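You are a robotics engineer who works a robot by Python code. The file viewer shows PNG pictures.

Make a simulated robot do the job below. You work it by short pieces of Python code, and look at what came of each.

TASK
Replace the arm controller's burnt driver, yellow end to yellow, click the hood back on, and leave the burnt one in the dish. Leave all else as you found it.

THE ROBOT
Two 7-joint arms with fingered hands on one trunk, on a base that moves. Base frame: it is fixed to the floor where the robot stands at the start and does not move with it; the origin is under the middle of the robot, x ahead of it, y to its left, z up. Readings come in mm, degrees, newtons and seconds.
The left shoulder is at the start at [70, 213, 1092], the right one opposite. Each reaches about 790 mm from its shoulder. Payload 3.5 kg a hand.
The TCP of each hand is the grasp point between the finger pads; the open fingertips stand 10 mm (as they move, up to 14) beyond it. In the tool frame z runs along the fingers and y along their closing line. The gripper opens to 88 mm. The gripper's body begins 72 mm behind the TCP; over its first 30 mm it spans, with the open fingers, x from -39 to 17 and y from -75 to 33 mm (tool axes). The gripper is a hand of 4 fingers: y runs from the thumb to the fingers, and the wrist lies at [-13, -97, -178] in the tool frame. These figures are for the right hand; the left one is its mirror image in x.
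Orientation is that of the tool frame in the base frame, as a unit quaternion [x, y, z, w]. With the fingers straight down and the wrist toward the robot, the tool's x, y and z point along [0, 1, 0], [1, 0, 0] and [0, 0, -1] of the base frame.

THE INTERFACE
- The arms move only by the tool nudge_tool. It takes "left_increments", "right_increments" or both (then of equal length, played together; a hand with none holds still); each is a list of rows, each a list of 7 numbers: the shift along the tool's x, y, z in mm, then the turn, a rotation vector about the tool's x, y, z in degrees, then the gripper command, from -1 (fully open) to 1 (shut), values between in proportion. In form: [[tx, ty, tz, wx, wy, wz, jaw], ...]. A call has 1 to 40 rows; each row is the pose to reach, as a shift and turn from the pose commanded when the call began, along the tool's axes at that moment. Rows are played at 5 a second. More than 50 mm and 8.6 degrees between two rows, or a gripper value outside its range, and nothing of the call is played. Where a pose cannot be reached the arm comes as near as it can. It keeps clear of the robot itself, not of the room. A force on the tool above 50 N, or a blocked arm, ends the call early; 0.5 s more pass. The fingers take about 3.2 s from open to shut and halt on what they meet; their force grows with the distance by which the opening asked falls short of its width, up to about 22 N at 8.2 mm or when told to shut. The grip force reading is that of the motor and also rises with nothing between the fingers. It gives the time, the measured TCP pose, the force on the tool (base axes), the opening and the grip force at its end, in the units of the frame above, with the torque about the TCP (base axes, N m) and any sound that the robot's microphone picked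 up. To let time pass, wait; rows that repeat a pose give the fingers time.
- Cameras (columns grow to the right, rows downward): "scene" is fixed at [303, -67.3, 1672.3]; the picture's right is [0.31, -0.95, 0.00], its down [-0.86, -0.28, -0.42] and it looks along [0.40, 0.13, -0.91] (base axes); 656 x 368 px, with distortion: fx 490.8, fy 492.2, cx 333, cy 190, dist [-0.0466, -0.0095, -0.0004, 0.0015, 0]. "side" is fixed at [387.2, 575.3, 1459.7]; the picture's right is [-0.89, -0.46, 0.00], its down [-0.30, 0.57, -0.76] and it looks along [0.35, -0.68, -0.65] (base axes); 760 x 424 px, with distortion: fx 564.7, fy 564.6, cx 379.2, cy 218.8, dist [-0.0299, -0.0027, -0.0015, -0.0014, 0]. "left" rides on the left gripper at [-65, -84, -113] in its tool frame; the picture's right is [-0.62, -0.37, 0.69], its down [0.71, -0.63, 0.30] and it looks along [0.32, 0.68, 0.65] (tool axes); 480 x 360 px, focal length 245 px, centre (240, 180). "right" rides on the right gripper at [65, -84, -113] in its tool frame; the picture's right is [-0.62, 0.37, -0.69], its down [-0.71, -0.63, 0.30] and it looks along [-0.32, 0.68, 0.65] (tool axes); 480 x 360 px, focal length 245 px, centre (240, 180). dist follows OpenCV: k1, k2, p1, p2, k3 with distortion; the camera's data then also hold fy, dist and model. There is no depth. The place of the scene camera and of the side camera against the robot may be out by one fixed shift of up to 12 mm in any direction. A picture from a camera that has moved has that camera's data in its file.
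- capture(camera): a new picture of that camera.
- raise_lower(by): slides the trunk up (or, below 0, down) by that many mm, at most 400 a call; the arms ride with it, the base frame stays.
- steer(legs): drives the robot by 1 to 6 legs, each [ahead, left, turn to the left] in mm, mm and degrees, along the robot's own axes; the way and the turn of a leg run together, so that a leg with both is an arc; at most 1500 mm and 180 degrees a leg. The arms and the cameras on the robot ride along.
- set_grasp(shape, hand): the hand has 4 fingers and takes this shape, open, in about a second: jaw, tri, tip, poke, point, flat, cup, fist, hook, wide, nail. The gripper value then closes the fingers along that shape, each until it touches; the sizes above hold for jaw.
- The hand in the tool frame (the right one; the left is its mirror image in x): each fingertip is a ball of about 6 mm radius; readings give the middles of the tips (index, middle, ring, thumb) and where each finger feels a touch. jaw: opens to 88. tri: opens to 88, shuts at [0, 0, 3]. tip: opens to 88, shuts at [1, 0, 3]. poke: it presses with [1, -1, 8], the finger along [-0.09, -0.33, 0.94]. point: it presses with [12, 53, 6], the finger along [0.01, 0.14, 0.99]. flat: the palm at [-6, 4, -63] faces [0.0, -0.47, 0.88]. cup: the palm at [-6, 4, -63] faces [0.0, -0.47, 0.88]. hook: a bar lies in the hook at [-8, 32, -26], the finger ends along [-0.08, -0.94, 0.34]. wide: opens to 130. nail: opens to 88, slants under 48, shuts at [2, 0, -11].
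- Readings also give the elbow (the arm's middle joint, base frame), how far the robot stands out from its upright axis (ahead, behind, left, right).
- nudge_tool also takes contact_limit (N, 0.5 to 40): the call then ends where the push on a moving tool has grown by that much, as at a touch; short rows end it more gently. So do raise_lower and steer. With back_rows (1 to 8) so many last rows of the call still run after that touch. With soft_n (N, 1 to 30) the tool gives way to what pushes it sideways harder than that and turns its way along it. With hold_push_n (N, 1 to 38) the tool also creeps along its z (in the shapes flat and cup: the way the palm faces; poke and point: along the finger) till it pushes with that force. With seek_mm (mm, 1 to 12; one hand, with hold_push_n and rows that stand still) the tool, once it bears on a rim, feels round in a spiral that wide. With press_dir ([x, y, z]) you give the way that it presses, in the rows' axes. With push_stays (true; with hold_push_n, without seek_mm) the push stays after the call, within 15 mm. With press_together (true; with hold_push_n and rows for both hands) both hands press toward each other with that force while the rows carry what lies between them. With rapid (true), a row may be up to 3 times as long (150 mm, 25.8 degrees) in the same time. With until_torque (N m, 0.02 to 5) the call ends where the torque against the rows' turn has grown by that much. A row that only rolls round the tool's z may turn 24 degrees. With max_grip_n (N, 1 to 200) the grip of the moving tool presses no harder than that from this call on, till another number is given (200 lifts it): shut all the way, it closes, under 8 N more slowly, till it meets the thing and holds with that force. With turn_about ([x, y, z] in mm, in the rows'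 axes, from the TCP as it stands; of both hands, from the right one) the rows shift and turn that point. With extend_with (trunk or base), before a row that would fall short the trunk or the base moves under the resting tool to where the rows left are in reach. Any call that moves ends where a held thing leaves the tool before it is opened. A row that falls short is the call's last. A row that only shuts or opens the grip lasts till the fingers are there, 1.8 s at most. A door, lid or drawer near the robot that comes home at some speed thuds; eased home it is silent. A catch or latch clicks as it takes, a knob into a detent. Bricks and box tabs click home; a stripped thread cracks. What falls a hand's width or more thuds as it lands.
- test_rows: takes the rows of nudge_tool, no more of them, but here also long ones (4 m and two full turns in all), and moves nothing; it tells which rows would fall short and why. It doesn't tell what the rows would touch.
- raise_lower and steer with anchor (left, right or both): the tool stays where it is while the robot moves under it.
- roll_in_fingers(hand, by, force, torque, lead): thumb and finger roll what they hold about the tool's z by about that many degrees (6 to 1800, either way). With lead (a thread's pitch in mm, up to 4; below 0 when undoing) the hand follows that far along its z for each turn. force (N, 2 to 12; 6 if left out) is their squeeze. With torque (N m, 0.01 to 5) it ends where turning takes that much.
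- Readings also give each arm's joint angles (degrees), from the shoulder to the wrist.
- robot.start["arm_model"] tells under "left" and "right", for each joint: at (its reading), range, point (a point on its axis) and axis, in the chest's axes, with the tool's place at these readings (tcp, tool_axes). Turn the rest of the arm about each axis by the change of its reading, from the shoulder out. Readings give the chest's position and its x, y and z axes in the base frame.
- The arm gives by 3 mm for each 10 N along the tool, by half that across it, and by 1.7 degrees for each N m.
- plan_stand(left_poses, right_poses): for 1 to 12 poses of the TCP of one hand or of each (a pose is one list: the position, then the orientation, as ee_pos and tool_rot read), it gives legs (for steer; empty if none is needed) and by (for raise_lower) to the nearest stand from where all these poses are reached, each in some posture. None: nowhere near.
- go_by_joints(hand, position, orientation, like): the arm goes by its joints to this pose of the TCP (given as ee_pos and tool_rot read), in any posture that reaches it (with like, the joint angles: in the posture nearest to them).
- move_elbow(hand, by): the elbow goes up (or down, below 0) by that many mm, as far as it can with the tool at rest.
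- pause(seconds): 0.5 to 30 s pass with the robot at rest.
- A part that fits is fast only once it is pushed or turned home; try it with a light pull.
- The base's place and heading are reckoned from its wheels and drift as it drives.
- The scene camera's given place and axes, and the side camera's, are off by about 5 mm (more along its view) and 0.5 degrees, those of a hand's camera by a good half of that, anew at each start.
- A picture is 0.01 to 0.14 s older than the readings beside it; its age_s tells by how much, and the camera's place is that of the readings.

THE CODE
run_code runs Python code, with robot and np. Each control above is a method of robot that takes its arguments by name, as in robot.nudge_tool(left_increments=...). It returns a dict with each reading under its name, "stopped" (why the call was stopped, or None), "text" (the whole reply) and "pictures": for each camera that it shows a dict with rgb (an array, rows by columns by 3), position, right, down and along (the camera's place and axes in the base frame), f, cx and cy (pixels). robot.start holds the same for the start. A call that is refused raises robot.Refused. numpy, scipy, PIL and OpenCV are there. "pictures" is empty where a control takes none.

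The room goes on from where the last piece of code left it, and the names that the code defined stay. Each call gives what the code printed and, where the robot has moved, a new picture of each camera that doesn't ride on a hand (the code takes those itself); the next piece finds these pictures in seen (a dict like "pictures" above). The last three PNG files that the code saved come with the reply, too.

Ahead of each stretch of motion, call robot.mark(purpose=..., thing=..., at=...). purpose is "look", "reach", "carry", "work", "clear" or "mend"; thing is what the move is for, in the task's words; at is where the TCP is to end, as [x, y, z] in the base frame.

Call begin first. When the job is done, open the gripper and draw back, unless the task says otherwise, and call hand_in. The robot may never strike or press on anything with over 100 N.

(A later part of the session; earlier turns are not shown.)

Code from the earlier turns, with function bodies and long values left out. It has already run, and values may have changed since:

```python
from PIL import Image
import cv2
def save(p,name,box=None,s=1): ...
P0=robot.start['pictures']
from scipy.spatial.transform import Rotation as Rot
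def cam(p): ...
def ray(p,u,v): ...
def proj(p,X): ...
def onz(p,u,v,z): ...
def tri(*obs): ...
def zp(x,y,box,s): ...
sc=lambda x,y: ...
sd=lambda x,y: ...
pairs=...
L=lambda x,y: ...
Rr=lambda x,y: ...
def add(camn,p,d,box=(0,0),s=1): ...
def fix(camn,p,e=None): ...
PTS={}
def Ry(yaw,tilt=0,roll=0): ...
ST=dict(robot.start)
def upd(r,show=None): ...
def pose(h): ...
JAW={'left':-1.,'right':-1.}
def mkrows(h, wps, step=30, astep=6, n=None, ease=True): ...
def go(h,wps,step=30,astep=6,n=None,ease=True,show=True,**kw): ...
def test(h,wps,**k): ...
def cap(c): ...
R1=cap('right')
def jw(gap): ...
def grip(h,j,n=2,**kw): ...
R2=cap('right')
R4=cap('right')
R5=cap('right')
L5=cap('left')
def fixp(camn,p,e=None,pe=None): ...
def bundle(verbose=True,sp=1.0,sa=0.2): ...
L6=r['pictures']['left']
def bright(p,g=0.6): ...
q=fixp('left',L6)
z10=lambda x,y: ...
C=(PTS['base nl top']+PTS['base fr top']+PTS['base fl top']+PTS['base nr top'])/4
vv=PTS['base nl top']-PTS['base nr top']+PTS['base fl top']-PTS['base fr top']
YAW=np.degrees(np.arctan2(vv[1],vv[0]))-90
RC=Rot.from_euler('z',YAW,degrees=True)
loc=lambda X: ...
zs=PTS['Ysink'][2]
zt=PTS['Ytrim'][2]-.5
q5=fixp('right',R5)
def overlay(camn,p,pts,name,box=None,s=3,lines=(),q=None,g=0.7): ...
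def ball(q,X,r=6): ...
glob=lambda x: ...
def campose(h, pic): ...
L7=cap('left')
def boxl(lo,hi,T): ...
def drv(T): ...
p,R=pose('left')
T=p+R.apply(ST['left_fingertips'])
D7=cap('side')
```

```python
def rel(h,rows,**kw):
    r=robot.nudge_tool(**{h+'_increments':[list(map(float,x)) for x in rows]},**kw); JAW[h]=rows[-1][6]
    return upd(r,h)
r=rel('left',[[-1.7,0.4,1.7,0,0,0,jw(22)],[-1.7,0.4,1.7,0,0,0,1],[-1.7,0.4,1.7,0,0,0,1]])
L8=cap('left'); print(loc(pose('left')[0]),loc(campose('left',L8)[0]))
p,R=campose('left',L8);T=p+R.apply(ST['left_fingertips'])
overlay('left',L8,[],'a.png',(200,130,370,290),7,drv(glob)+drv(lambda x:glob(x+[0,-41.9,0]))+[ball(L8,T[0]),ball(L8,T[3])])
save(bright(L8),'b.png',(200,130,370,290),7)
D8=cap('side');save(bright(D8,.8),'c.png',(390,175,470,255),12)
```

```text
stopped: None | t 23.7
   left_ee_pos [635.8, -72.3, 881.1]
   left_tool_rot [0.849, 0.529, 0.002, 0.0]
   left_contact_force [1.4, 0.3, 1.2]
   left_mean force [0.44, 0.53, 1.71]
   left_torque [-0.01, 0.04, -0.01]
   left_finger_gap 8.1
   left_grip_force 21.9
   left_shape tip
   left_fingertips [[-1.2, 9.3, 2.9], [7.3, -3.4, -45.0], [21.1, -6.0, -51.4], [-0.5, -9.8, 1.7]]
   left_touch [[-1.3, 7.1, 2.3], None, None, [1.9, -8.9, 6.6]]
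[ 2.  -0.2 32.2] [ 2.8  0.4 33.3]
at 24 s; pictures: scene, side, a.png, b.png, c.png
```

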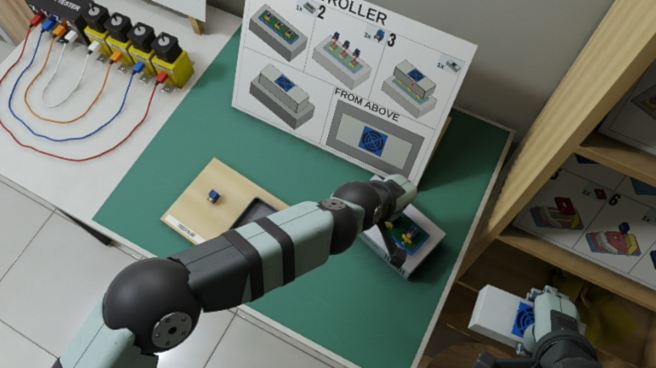

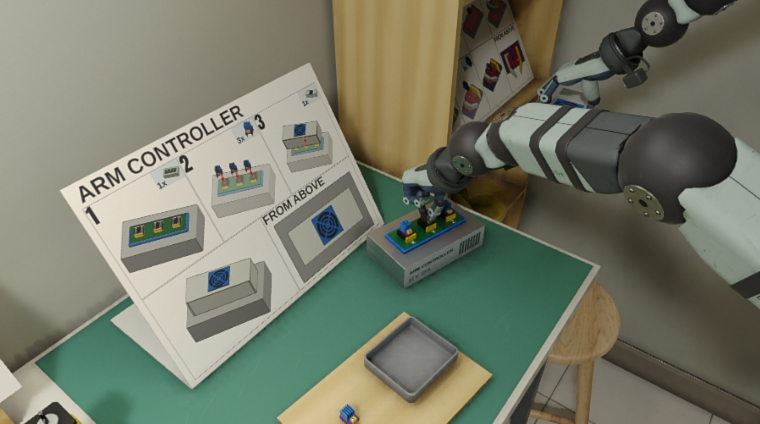

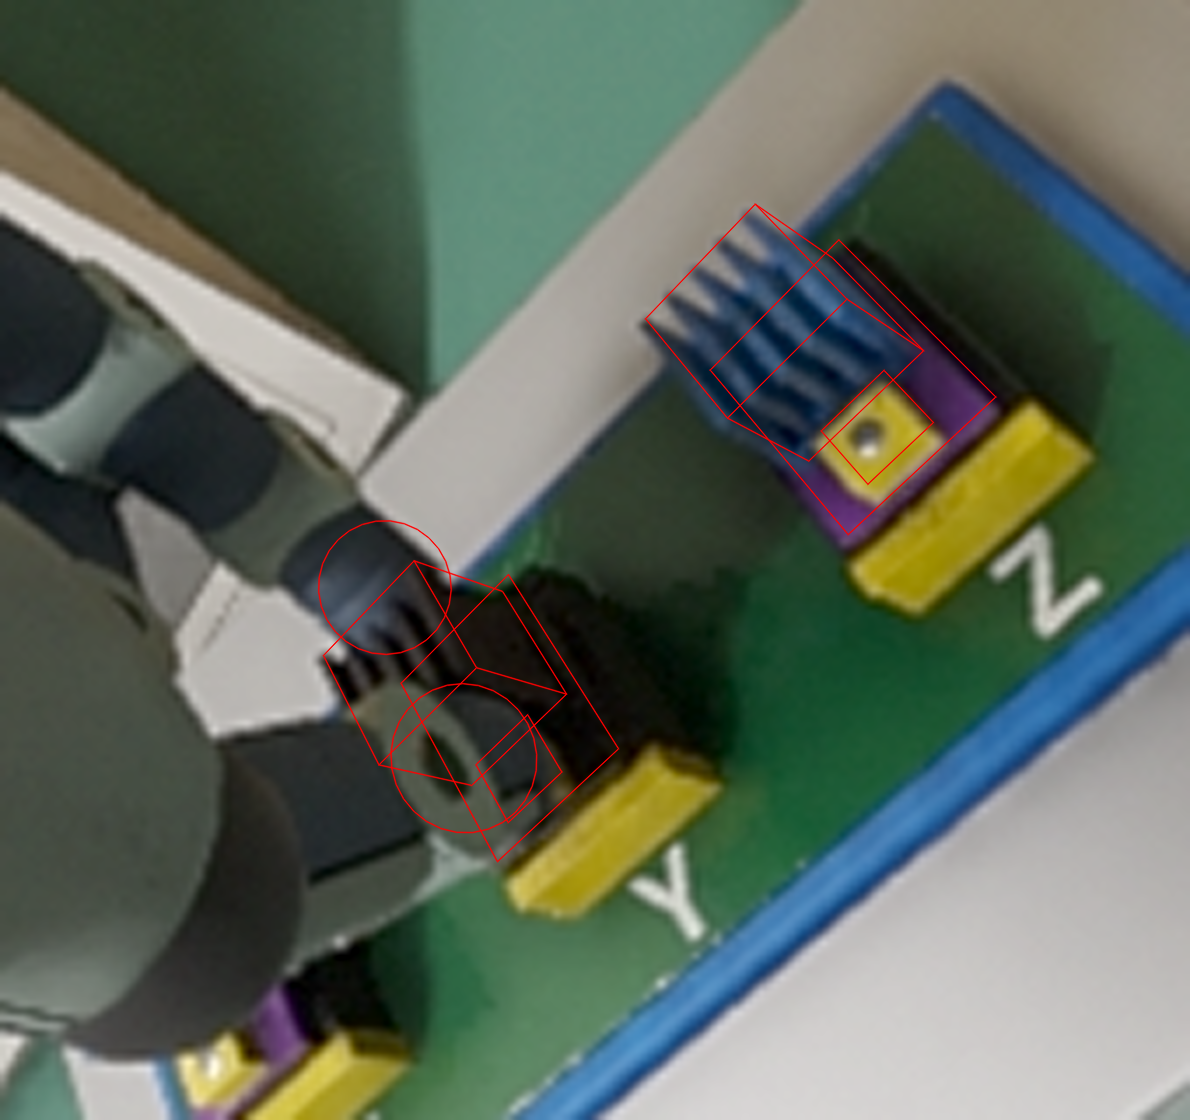

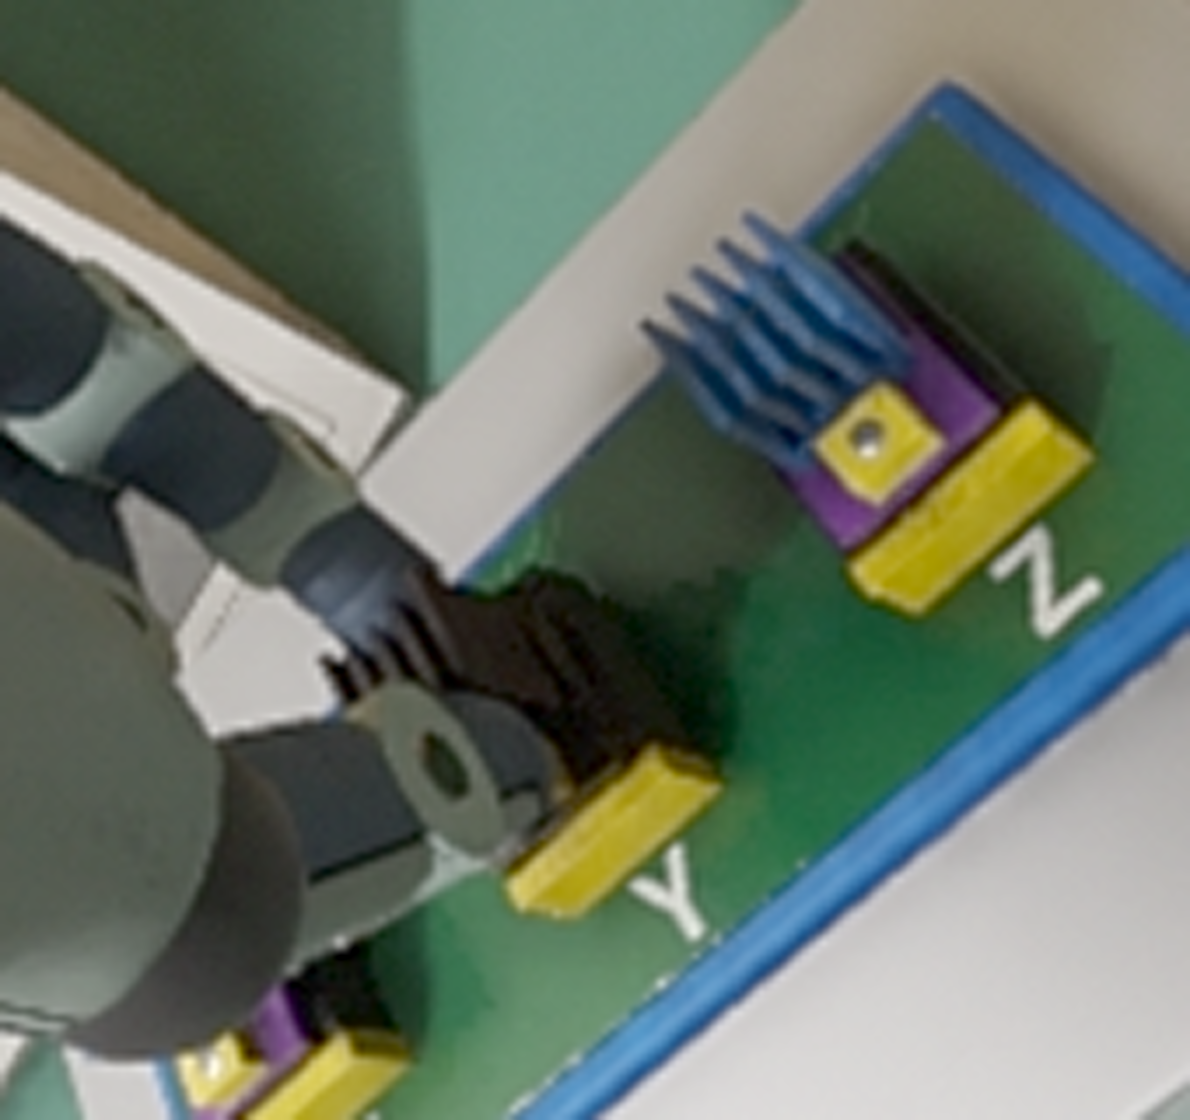

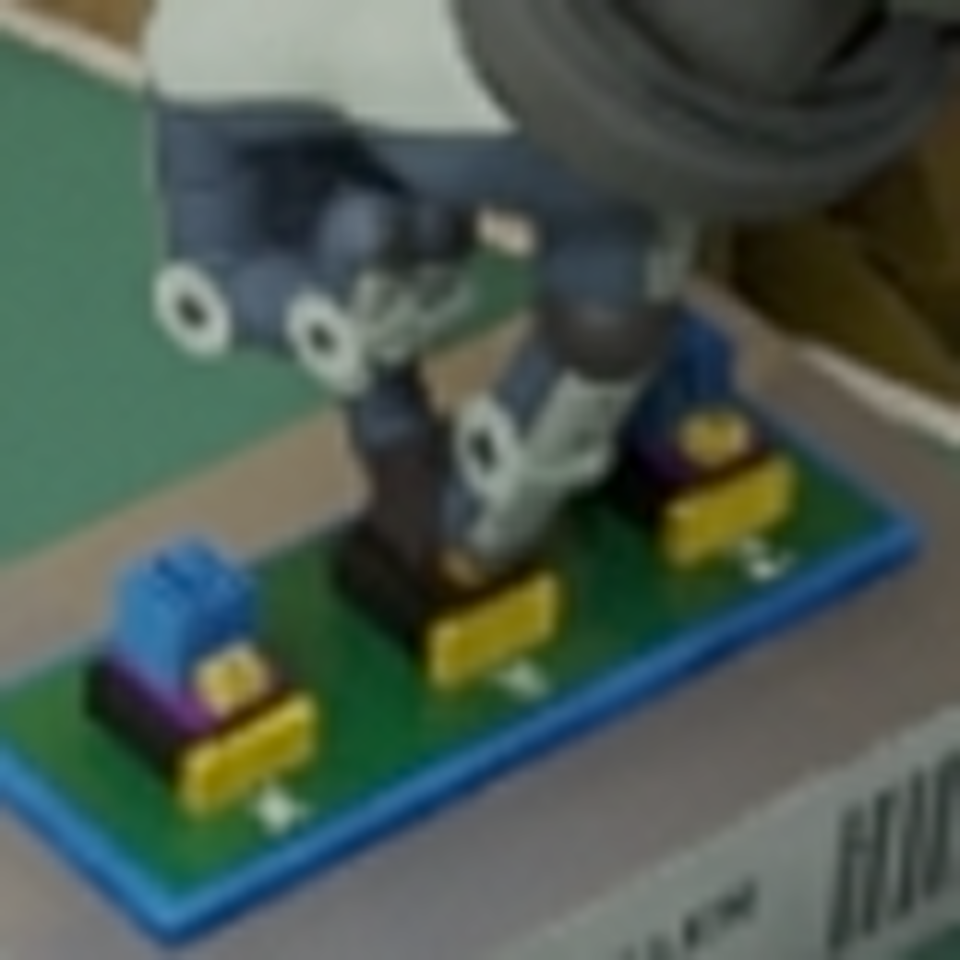

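```python
SEAT_POSE=pose('left')
robot.mark(purpose='work',thing='burnt driver',at=[636,-72,900])
r=rel('left',[[0,0,-z,0,0,0,1] for z in (1.5,3,4.5,6,8,10,12,15,18)],contact_limit=25)
L9=cap('left'); print(loc(pose('left')[0]),loc(campose('left',L9)[0]))
save(bright(L9,.5),'b.png',(200,130,370,290),7)
D9=cap('side');save(bright(D9,.7),'c.png',(390,175,470,255),12)
```

```text
stopped: None | t 26.0
   left_ee_pos [636.4, -72.9, 897.4]
   left_tool_rot [0.849, 0.528, 0.002, 0.0]
   left_contact_force [0.1, 0.4, 0.8]
   left_torque [0.0, 0.0, 0.0]
   left_finger_gap 8.2
   left_grip_force 22.5
   left_shape tip
   left_fingertips [[-1.4, 10.1, 3.2], [6.2, -2.0, -48.8], [21.0, -2.7, -55.2], [-0.5, -9.8, 1.7]]
   left_touch [[-1.2, 6.8, 2.4], None, None, [0.0, -6.8, 1.9]]
   heard pop
[ 2.8 -0.5 48.5] [ 2.6 -1.5 49. ]
at 26 s; pictures: scene, side, b.png, c.png
```

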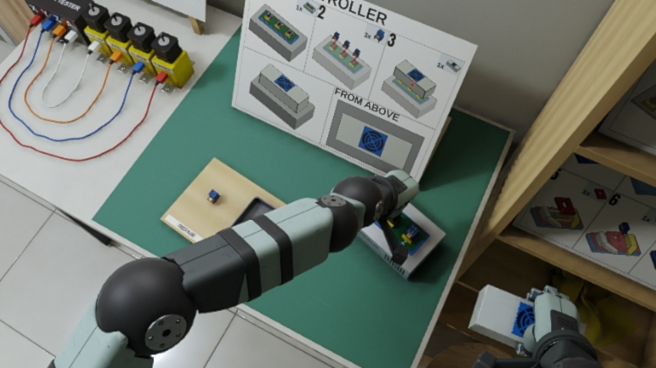

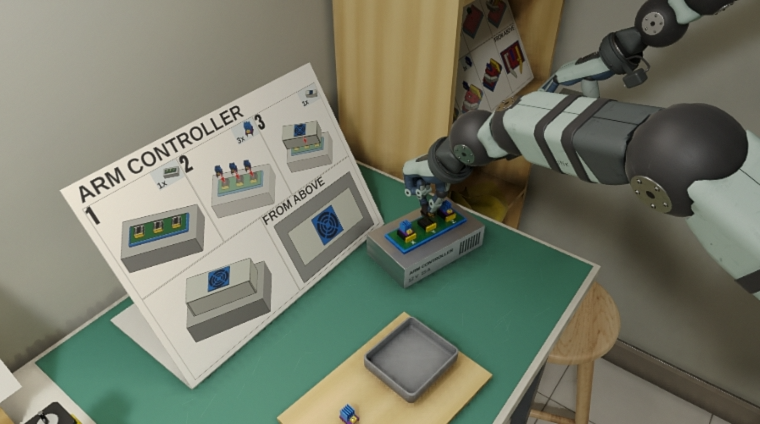

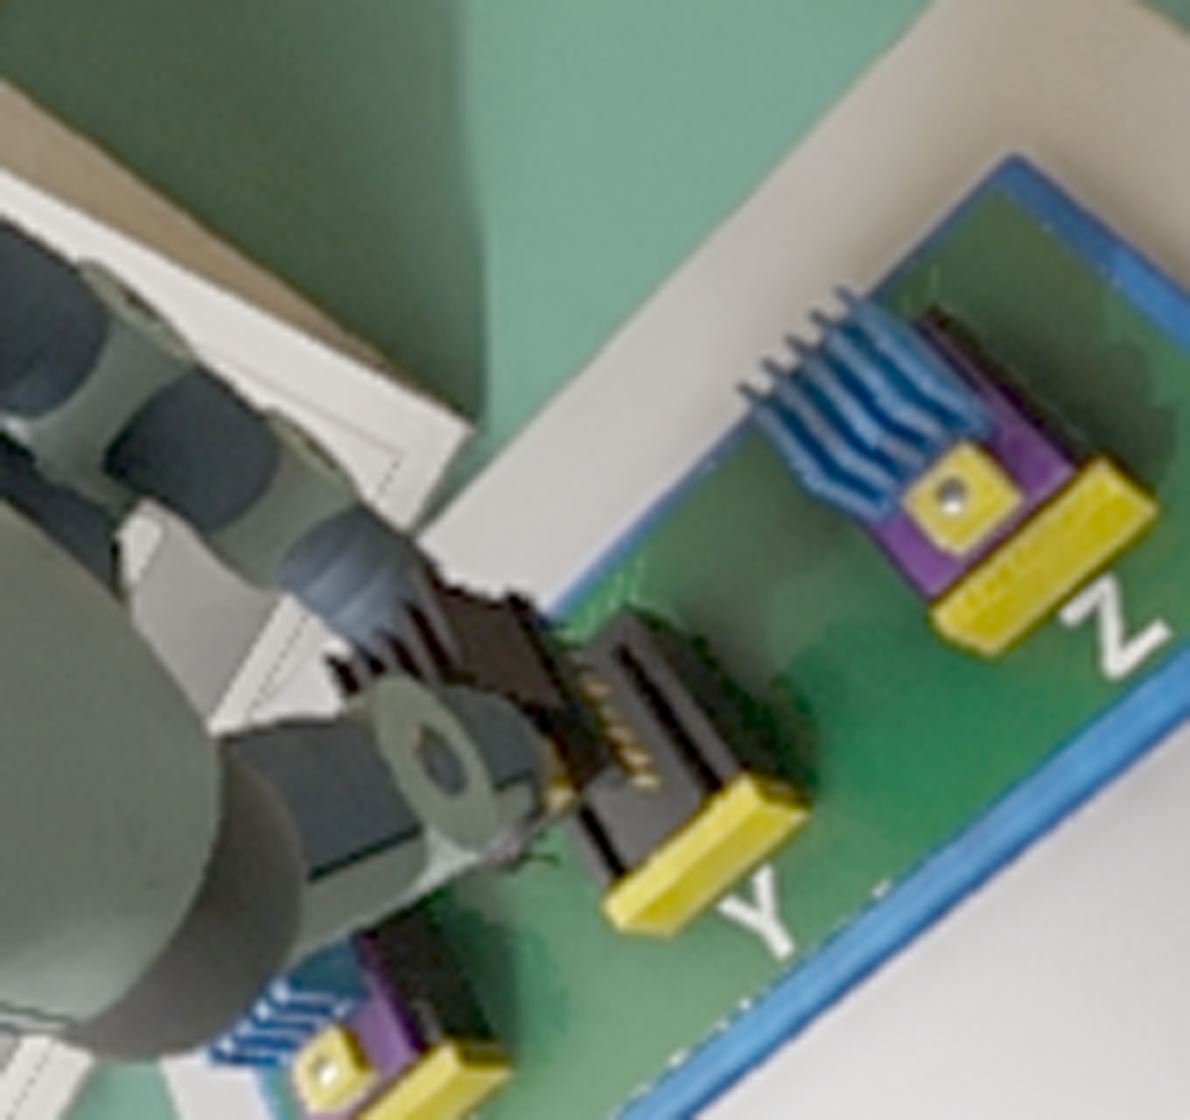

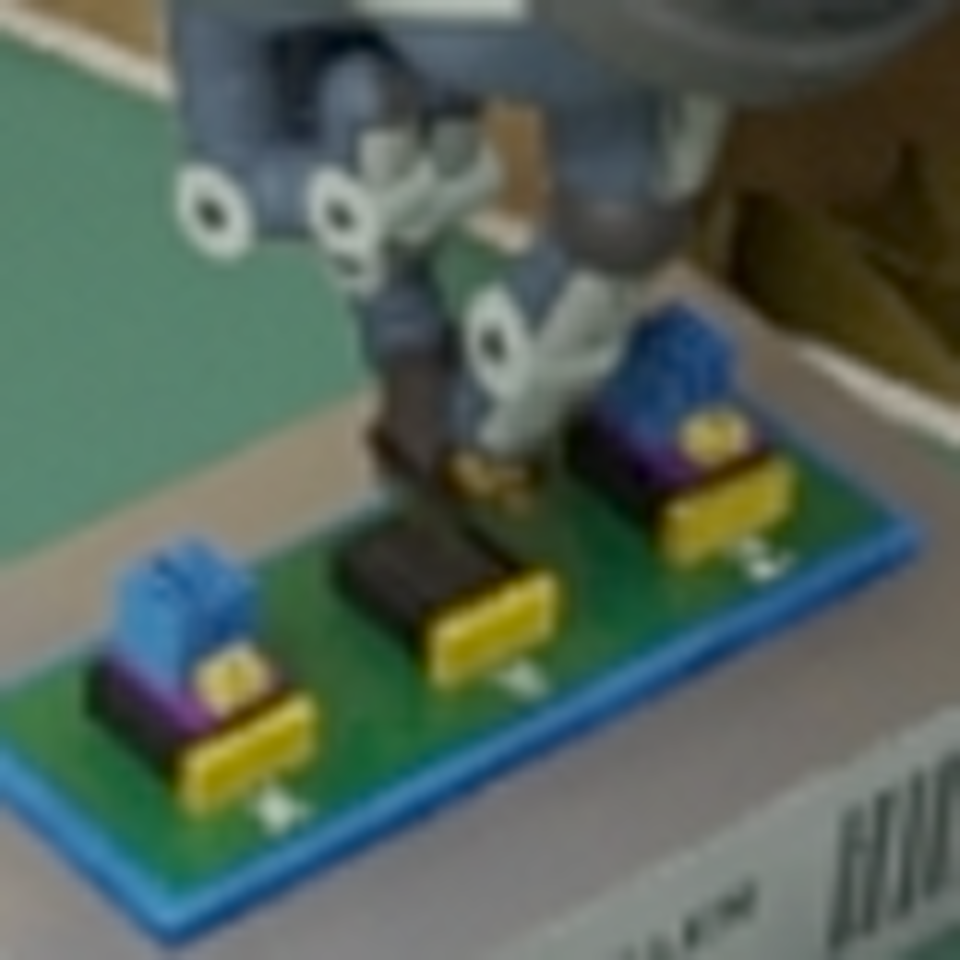

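```python
S=fix('scene',P0['scene']);D=fix('side',P0['side']);Lq=fixp('left',P0['left'])
dl={'dish fr':(697,114),'dish fl':(388,305),'dish nl':(487,590),'dish nr':(852,410)}
dd=[tri((S,)+zp(*pairs[k][0],(150,130),4),(D,)+zp(*pairs[k][1],(270,170),4),(Lq,)+zp(*dl[k],(220,130),6)) for k in dl]
print(dd); DISH=np.mean([d[0] for d in dd],0); print(DISH)
sp=tri((S,)+zp(255,253,(150,130),4),(D,)+zp(535,372,(325,394),24),(Lq,)+zp(231,548,(220,130),6)); print(sp)
cs=[onz(D,*zp(*a,(325,394),24),sp[0][2]) for a in [(360,395),(545,222),(715,365),(530,530)]]; print(cs)
p,R=pose('left')
w=[(p+[0,0,16],None,1),((622,-30,928),None,1),((572,110,900),Ry(-14),1),((DISH[0],DISH[1],850),Ry(-12),1)]
test('left',w)
robot.mark(purpose='carry',thing='burnt driver',at=[float(DISH[0]),float(DISH[1]),834])
r=go('left',w,step=24)
p,R=pose('left')
r=go('left',[((DISH[0],DISH[1],828),None,1)],step=2.5,ease=False,contact_limit=2.5)
L10=cap('left'); save(bright(L10,.7),'a.png',None,2.5); print(campose('left',L10)[0])
D10=cap('side');save(bright(D10,.8),'c.png',(320,300,480,424),7)
```

```text
[(array([583.5,  91.5, 829.9]), [2.0, 1.2, 0.8]), (array([611.8, 183.1, 829.6]), [0.3, 1.0, 0.9]), (array([531.2, 207. , 828.6]), [0.7, 0.2, 0.8]), (array([503. , 116.2, 829.9]), [1.4, 1.2, 0.3])]
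[557.4 149.4 829.5]
(array([592.4, 262.2, 831.5]), [0.3, 0.7, 0.7])
[array([600.3, 267.1, 831.5]), array([596.9, 254.1, 831.5]), array([585. , 257.3, 831.5]), array([588.8, 269.7, 831.5])]
every row is in reach
left fingertips at the last pose, as now bent (base frame): [[566.0, 146.0, 848.0], [556.0, 156.0, 900.0], [558.0, 170.0, 906.0], [547.0, 151.0, 849.0]]
stopped: None | t 30.2
   left_ee_pos [556.7, 148.4, 849.6]
   left_tool_rot [0.776, 0.631, -0.003, -0.002]
   left_contact_force [0.8, -0.9, 0.2]
   left_torque [0.02, -0.02, -0.02]
   left_finger_gap 8.5
   left_grip_force 21.9
   left_shape tip
   left_fingertips [[-1.4, 10.1, 3.2], [6.2, -2.0, -48.8], [21.0, -2.7, -55.2], [-1.3, -9.8, 1.4]]
   left_touch [[-0.9, 7.3, 2.7], None, None, [-1.3, -7.5, 2.5]]
stopped: stopped in row 8 (left hand): the force on the tool changed by as much as was asked; the commanded pose now lies on the row's line, as far along as the tool got | t 32.4
   left_ee_pos [557.6, 149.5, 837.3]
   left_tool_rot [0.776, 0.631, -0.003, -0.002]
   left_contact_force [-0.3, 0.0, 0.2]
   left_torque [-0.02, 0.01, 0.0]
   left_finger_gap 8.5
   left_grip_force 21.9
   left_shape tip
   left_fingertips [[-0.5, 9.2, 3.1], [6.2, -2.0, -48.8], [21.0, -2.7, -55.2], [-4.6, -9.1, 1.7]]
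   left_touch [[-1.2, 7.3, 3.4], None, None, [-3.8, -6.9, 3.5]]
[555.9 149.9 837.3]
at 32 s; pictures: scene, side, a.png, c.png
```

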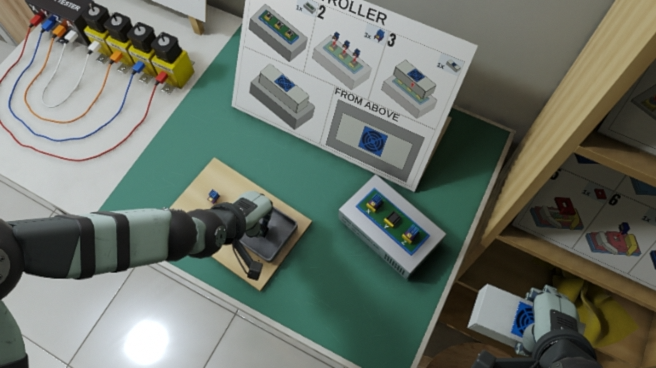

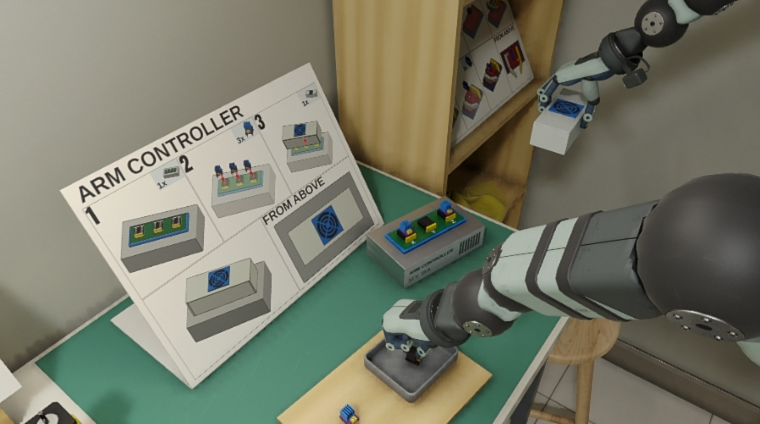

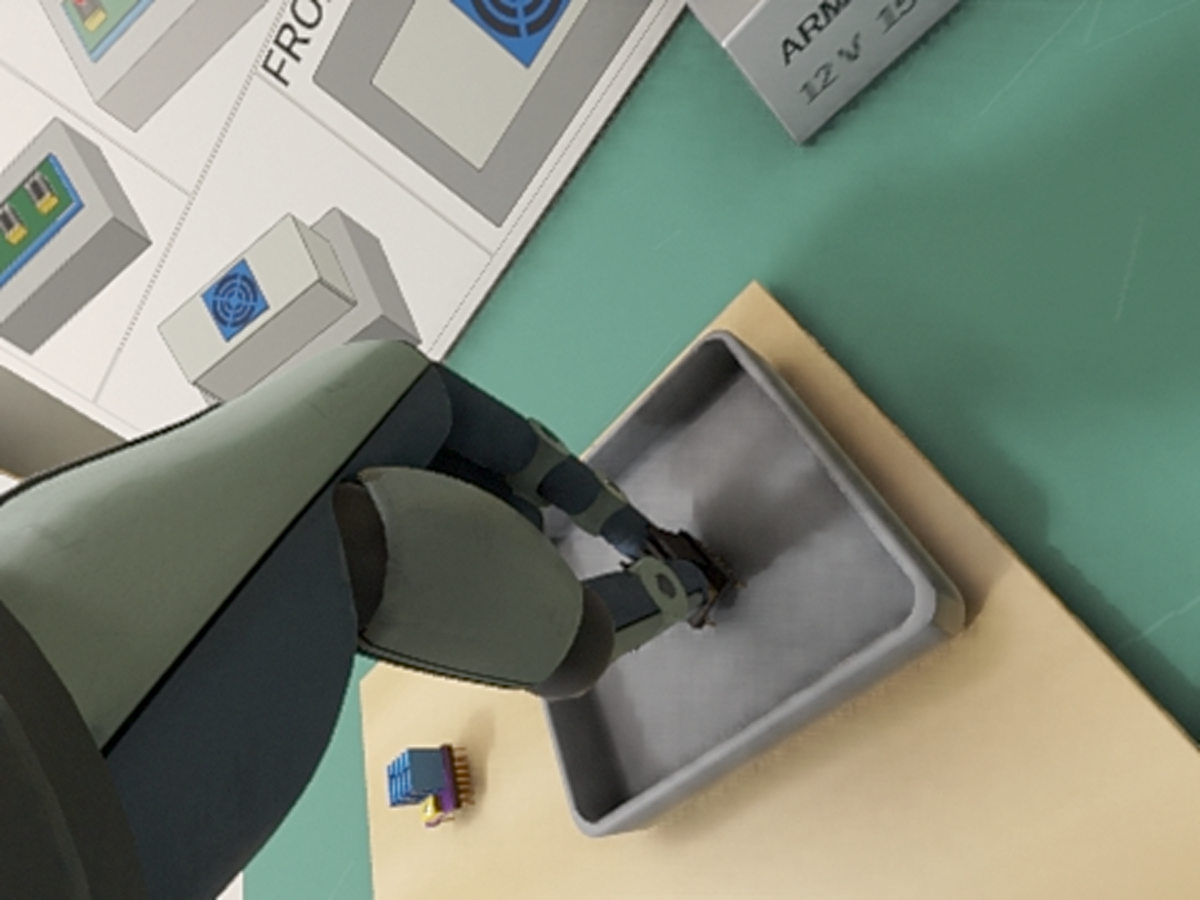

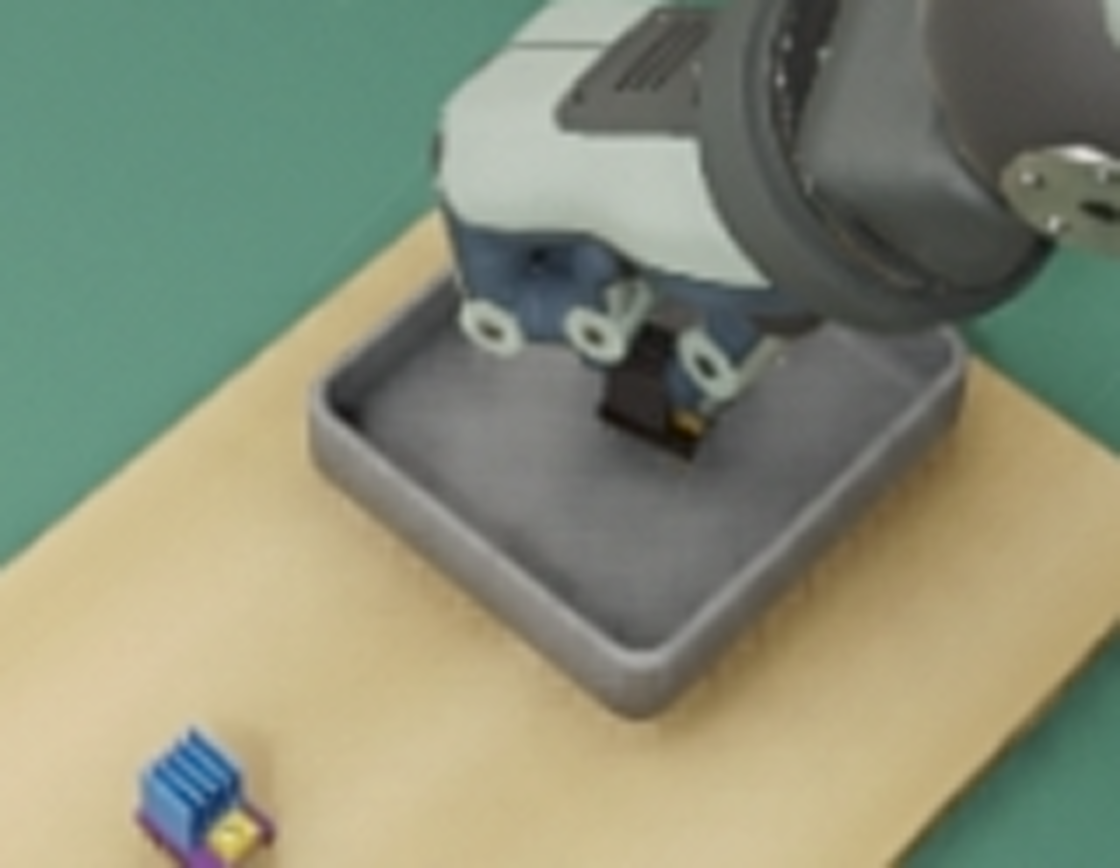

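```python
robot.mark(purpose='clear',thing='burnt driver',at=[557,150,868])
r=rel('left',[[0,0,0,0,0,0,jw(26)]])
L11=cap('left'); save(bright(L11,.7),'a.png',(130,150,400,360),4)
save(bright(L11,.8),'b.png',(145,285,200,340),20)
```

```text
stopped: None | t 33.9
   left_ee_pos [557.6, 149.5, 837.3]
   left_tool_rot [0.776, 0.631, -0.003, -0.002]
   left_contact_force [-0.3, 0.1, -0.6]
   left_mean force [0.01, 0.15, 0.31]
   left_torque [-0.01, -0.03, 0.02]
   left_finger_gap 27.3
   left_grip_force 0.1
   left_shape tip
   left_fingertips [[-0.3, 18.9, 3.1], [6.8, -2.8, -41.6], [20.9, -5.9, -47.2], [-2.2, -19.4, 2.1]]
at 34 s; pictures: scene, side, a.png, b.png
```

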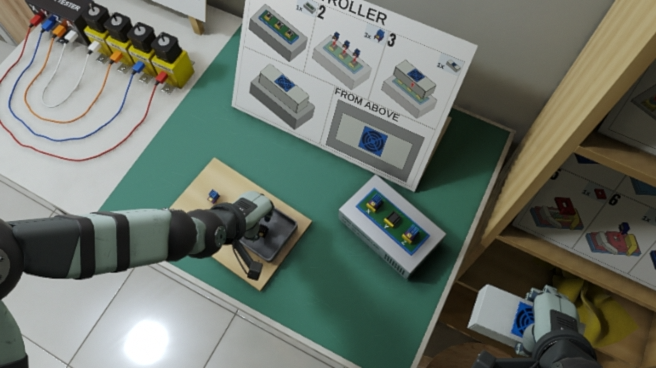

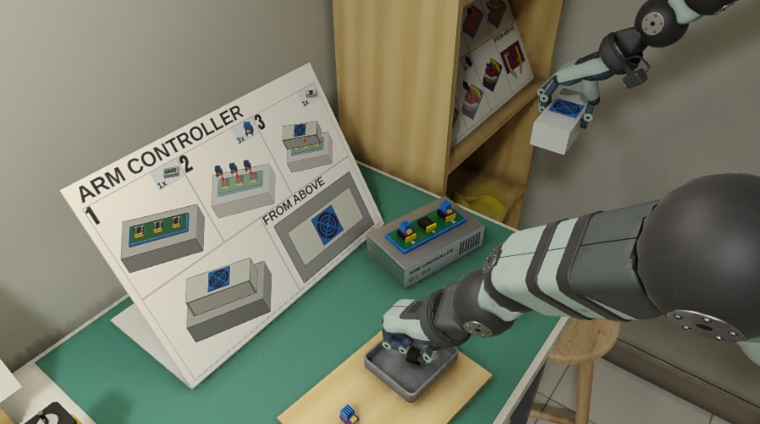

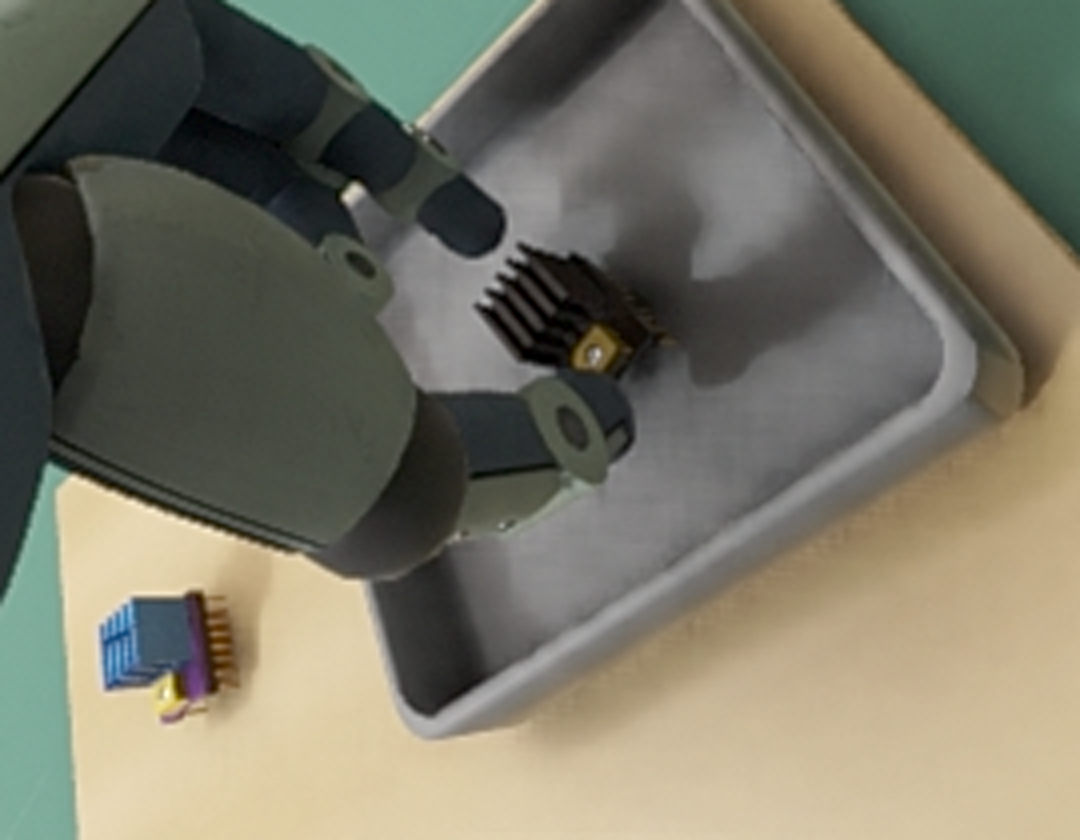

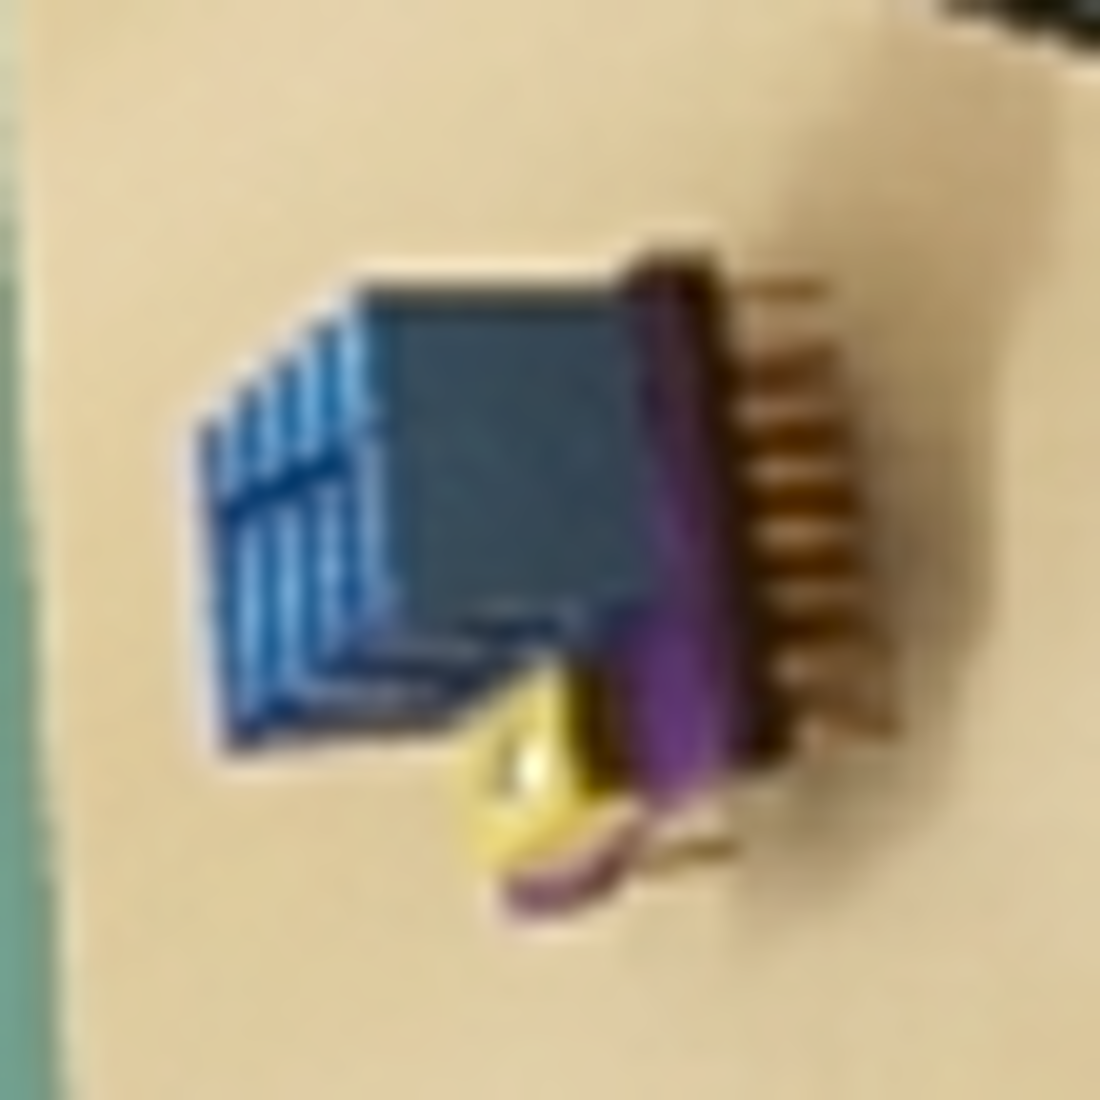

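```python
q=fix('left',L11)
cs=[tri((D,)+zp(*a,(325,394),24),(q,)+zp(*b,(145,285),20)) for a,b in zip([(360,395),(545,222),(715,365),(530,530)],[(195,425),(352,287),(388,622),(225,755)])]
print(cs); cs=np.array([c[0] for c in cs]); SP=cs.mean(0)
c2=np.array([onz(q,*zp(*b,(145,285),20),SP[2]) for b in [(195,425),(352,287),(388,622),(225,755)]])
for c in(cs,c2):
    u=c[0]+c[1]-c[2]-c[3]; v=c[0]+c[3]-c[1]-c[2]
    print(c.mean(0),np.degrees(np.arctan2(u[1],u[0])),np.degrees(np.arctan2(v[1],v[0]))-90,np.linalg.norm(u)/2,np.linalg.norm(v)/2)
SY=-16
p,R=pose('left')
w=[(p+[0,0,20],None,jw(26)),(p+[6,22,32],None,jw(26)),((588,245,864),Ry(SY),jw(26)),((SP[0],SP[1],851),Ry(SY),jw(26))]
robot.mark(purpose='reach',thing='spare driver',at=[float(SP[0]),float(SP[1]),832])
r=go('left',w,step=18)
L12=cap('left'); print(campose('left',L12)[0])
TS=lambda x:SP+Rot.from_euler('z',SY,degrees=True).apply(np.array(x)-[3.15,0,33.6])
overlay('left',L12,[],'a.png',(220,160,340,280),9,drv(TS))
save(bright(L12,.8),'b.png',(260,205,325,270),18)
```

```text
[(array([599.8, 267.7, 832.6]), [0.1, 0.1]), (array([595.9, 255.2, 833.3]), [0.3, 0.3]), (array([583.7, 258.7, 833.5]), [0.6, 0.6]), (array([587.7, 270.9, 833.1]), [0.6, 0.6])]
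[591.8 263.1 833.1] -15.169447088973017 -17.601324534252498 12.620661744309112 12.971139461068477
[591.2 263.  833.1] -16.60339089610919 -16.769301201302525 12.833346527553843 12.184885975776027
stopped: None | t 36.5
   left_ee_pos [590.6, 263.9, 849.9]
   left_tool_rot [0.799, 0.602, 0.002, 0.002]
   left_contact_force [-0.9, 0.3, 0.4]
   left_torque [-0.03, 0.0, -0.02]
   left_finger_gap 27.3
   left_grip_force 0.0
   left_shape tip
   left_fingertips [[-0.3, 18.9, 3.1], [6.7, -2.4, -40.1], [20.9, -5.9, -47.2], [-2.2, -19.4, 2.1]]
[591.4 261.  850.9]
at 37 s; pictures: scene, side, a.png, b.png
```

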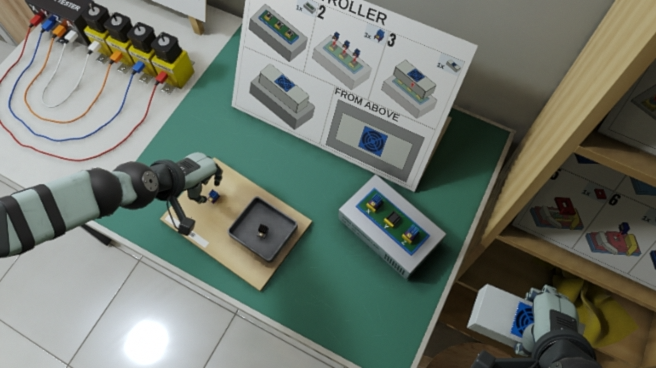

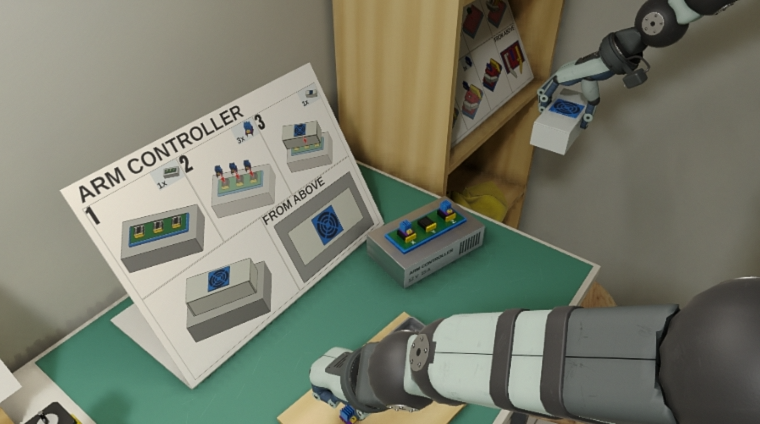

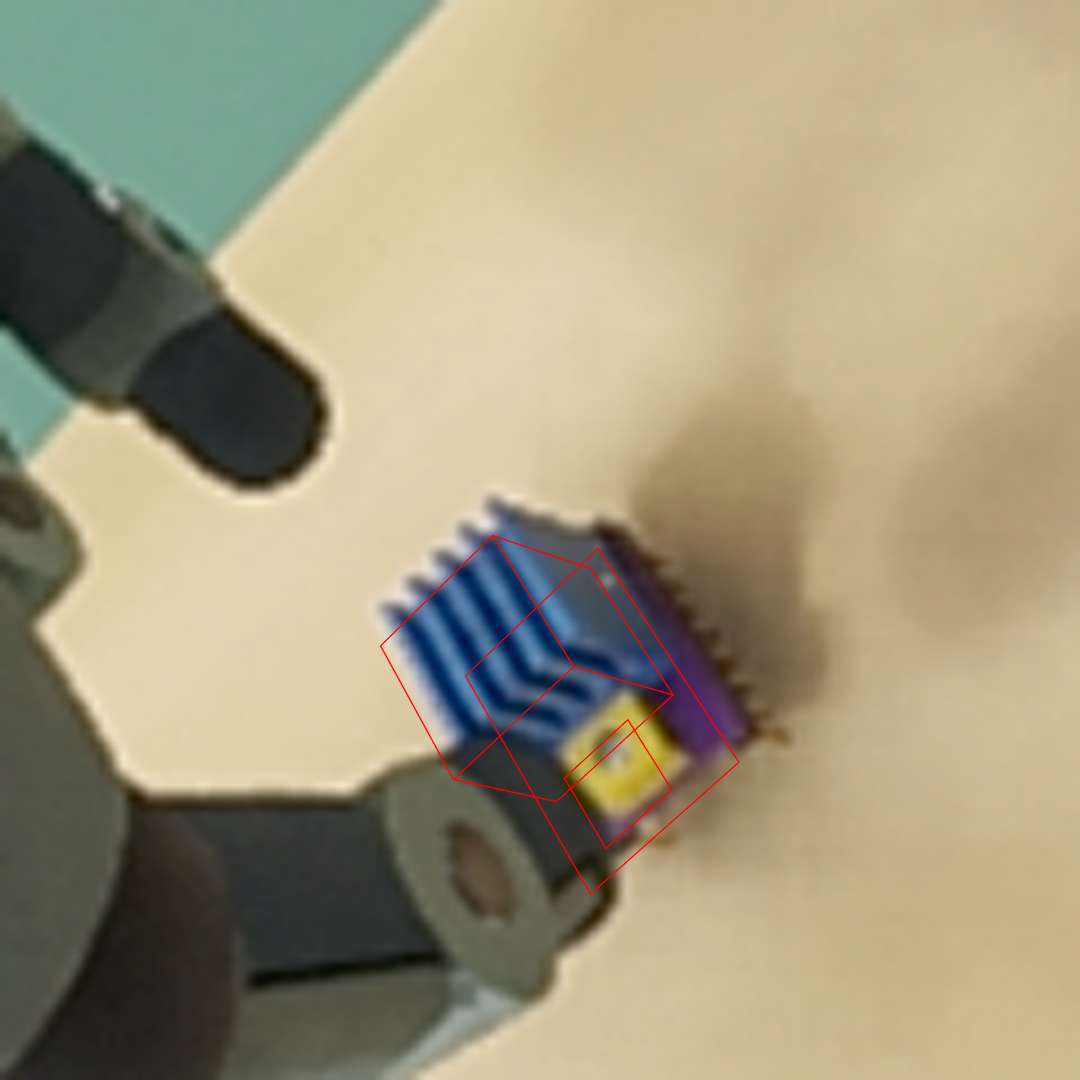

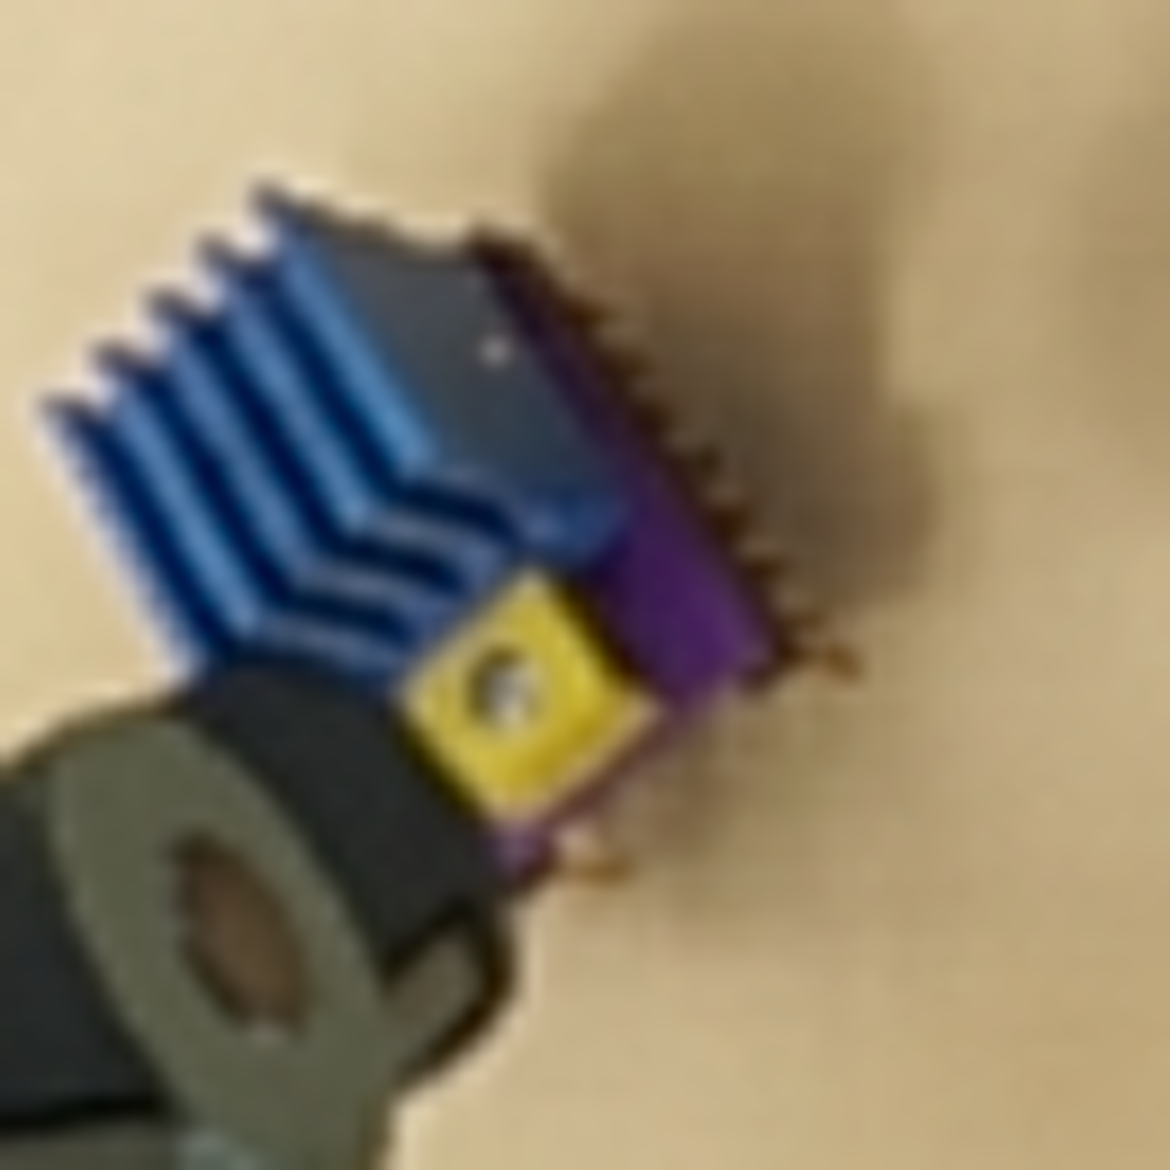

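```python
def toolcam(h):
    R0=Rot.from_quat(robot.start[h+'_tool_rot']); M=cam(P0[h])[2]@R0.as_matrix()
    return fix(h,dict(position=np.array([-65. if h=='left' else 65.,-84,-113]),right=M[0],down=M[1],along=M[2],f=245.,cx=240.,cy=180.))
TL=toolcam('left');TR=toolcam('right')
z18=lambda a:zp(*a,(260,205),18)
for zt in(17,18):
    c=np.array([onz(TL,*z18(a),zt) for a in [(32,402),(262,175),(440,462)]]); print(c,(c[0]+c[2])/2)
    print(' trim',[onz(TL,*z18(a),zt+9.8) for a in [(400,700),(535,568),(655,708),(510,825)]], 'pcb',[onz(TL,*z18(a),zt+12.6) for a in [(483,225),(775,645),(505,875)]])
z7=lambda a:zp(*a,(200,130),7)
for zt in(1.5,):
    c=np.array([onz(TL,*z7(a),zt) for a in [(338,642),(432,550),(497,660),(400,755)]]); print('L7',c,c.mean(0))
c=np.array([onz(TL,*z7(a),0) for a in [(318,660),(412,566)]]); print('L8',c,c.mean(0))
S12=cap('scene'); save(bright(S12,.8),'a.png',(190,160,240,215),20)
a=np.concatenate([bright(x)[160:300,190:300] for x in (L7,L12)],1); save(a,'b.png',None,6)
a=np.concatenate([bright(x,.5)[180:290,200:310] for x in (L8,L9,L10)],1); save(a,'c.png',None,5)
```

```text
[[ 6.7  8.1 17. ]
 [-6.2  8.1 17. ]
 [-6.1 -5.5 17. ]] [ 0.3  1.3 17. ]
 trim [array([ 4.5, -5.8, 26.8]), array([-2.9, -5.6, 26.8]), array([ -3.9, -12.6,  26.8]), array([  3.3, -12.2,  26.8])] pcb [array([-7.5,  7.9, 29.6]), array([ -7.9, -12.5,  29.6]), array([  5.8, -12.2,  29.6])]
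[[ 7.2  8.8 18. ]
 [-5.8  8.8 18. ]
 [-5.7 -4.9 18. ]] [ 0.8  2.  18. ]
 trim [array([ 5. , -5.2, 27.8]), array([-2.4, -5. , 27.8]), array([ -3.4, -12.1,  27.8]), array([  3.8, -11.7,  27.8])] pcb [array([-7.2,  8.6, 30.6]), array([ -7.5, -12. ,  30.6]), array([  6.3, -11.7,  30.6])]
L7 [[ 5.   7.7  1.5]
 [-7.8  7.2  1.5]
 [-7.8 -5.5  1.5]
 [ 4.7 -5.5  1.5]] [-1.5  1.   1.5]
L8 [[ 6.8  6.7  0. ]
 [-6.1  6.4  0. ]] [0.3 6.6 0. ]
at 37 s; pictures: a.png, b.png, c.png
```

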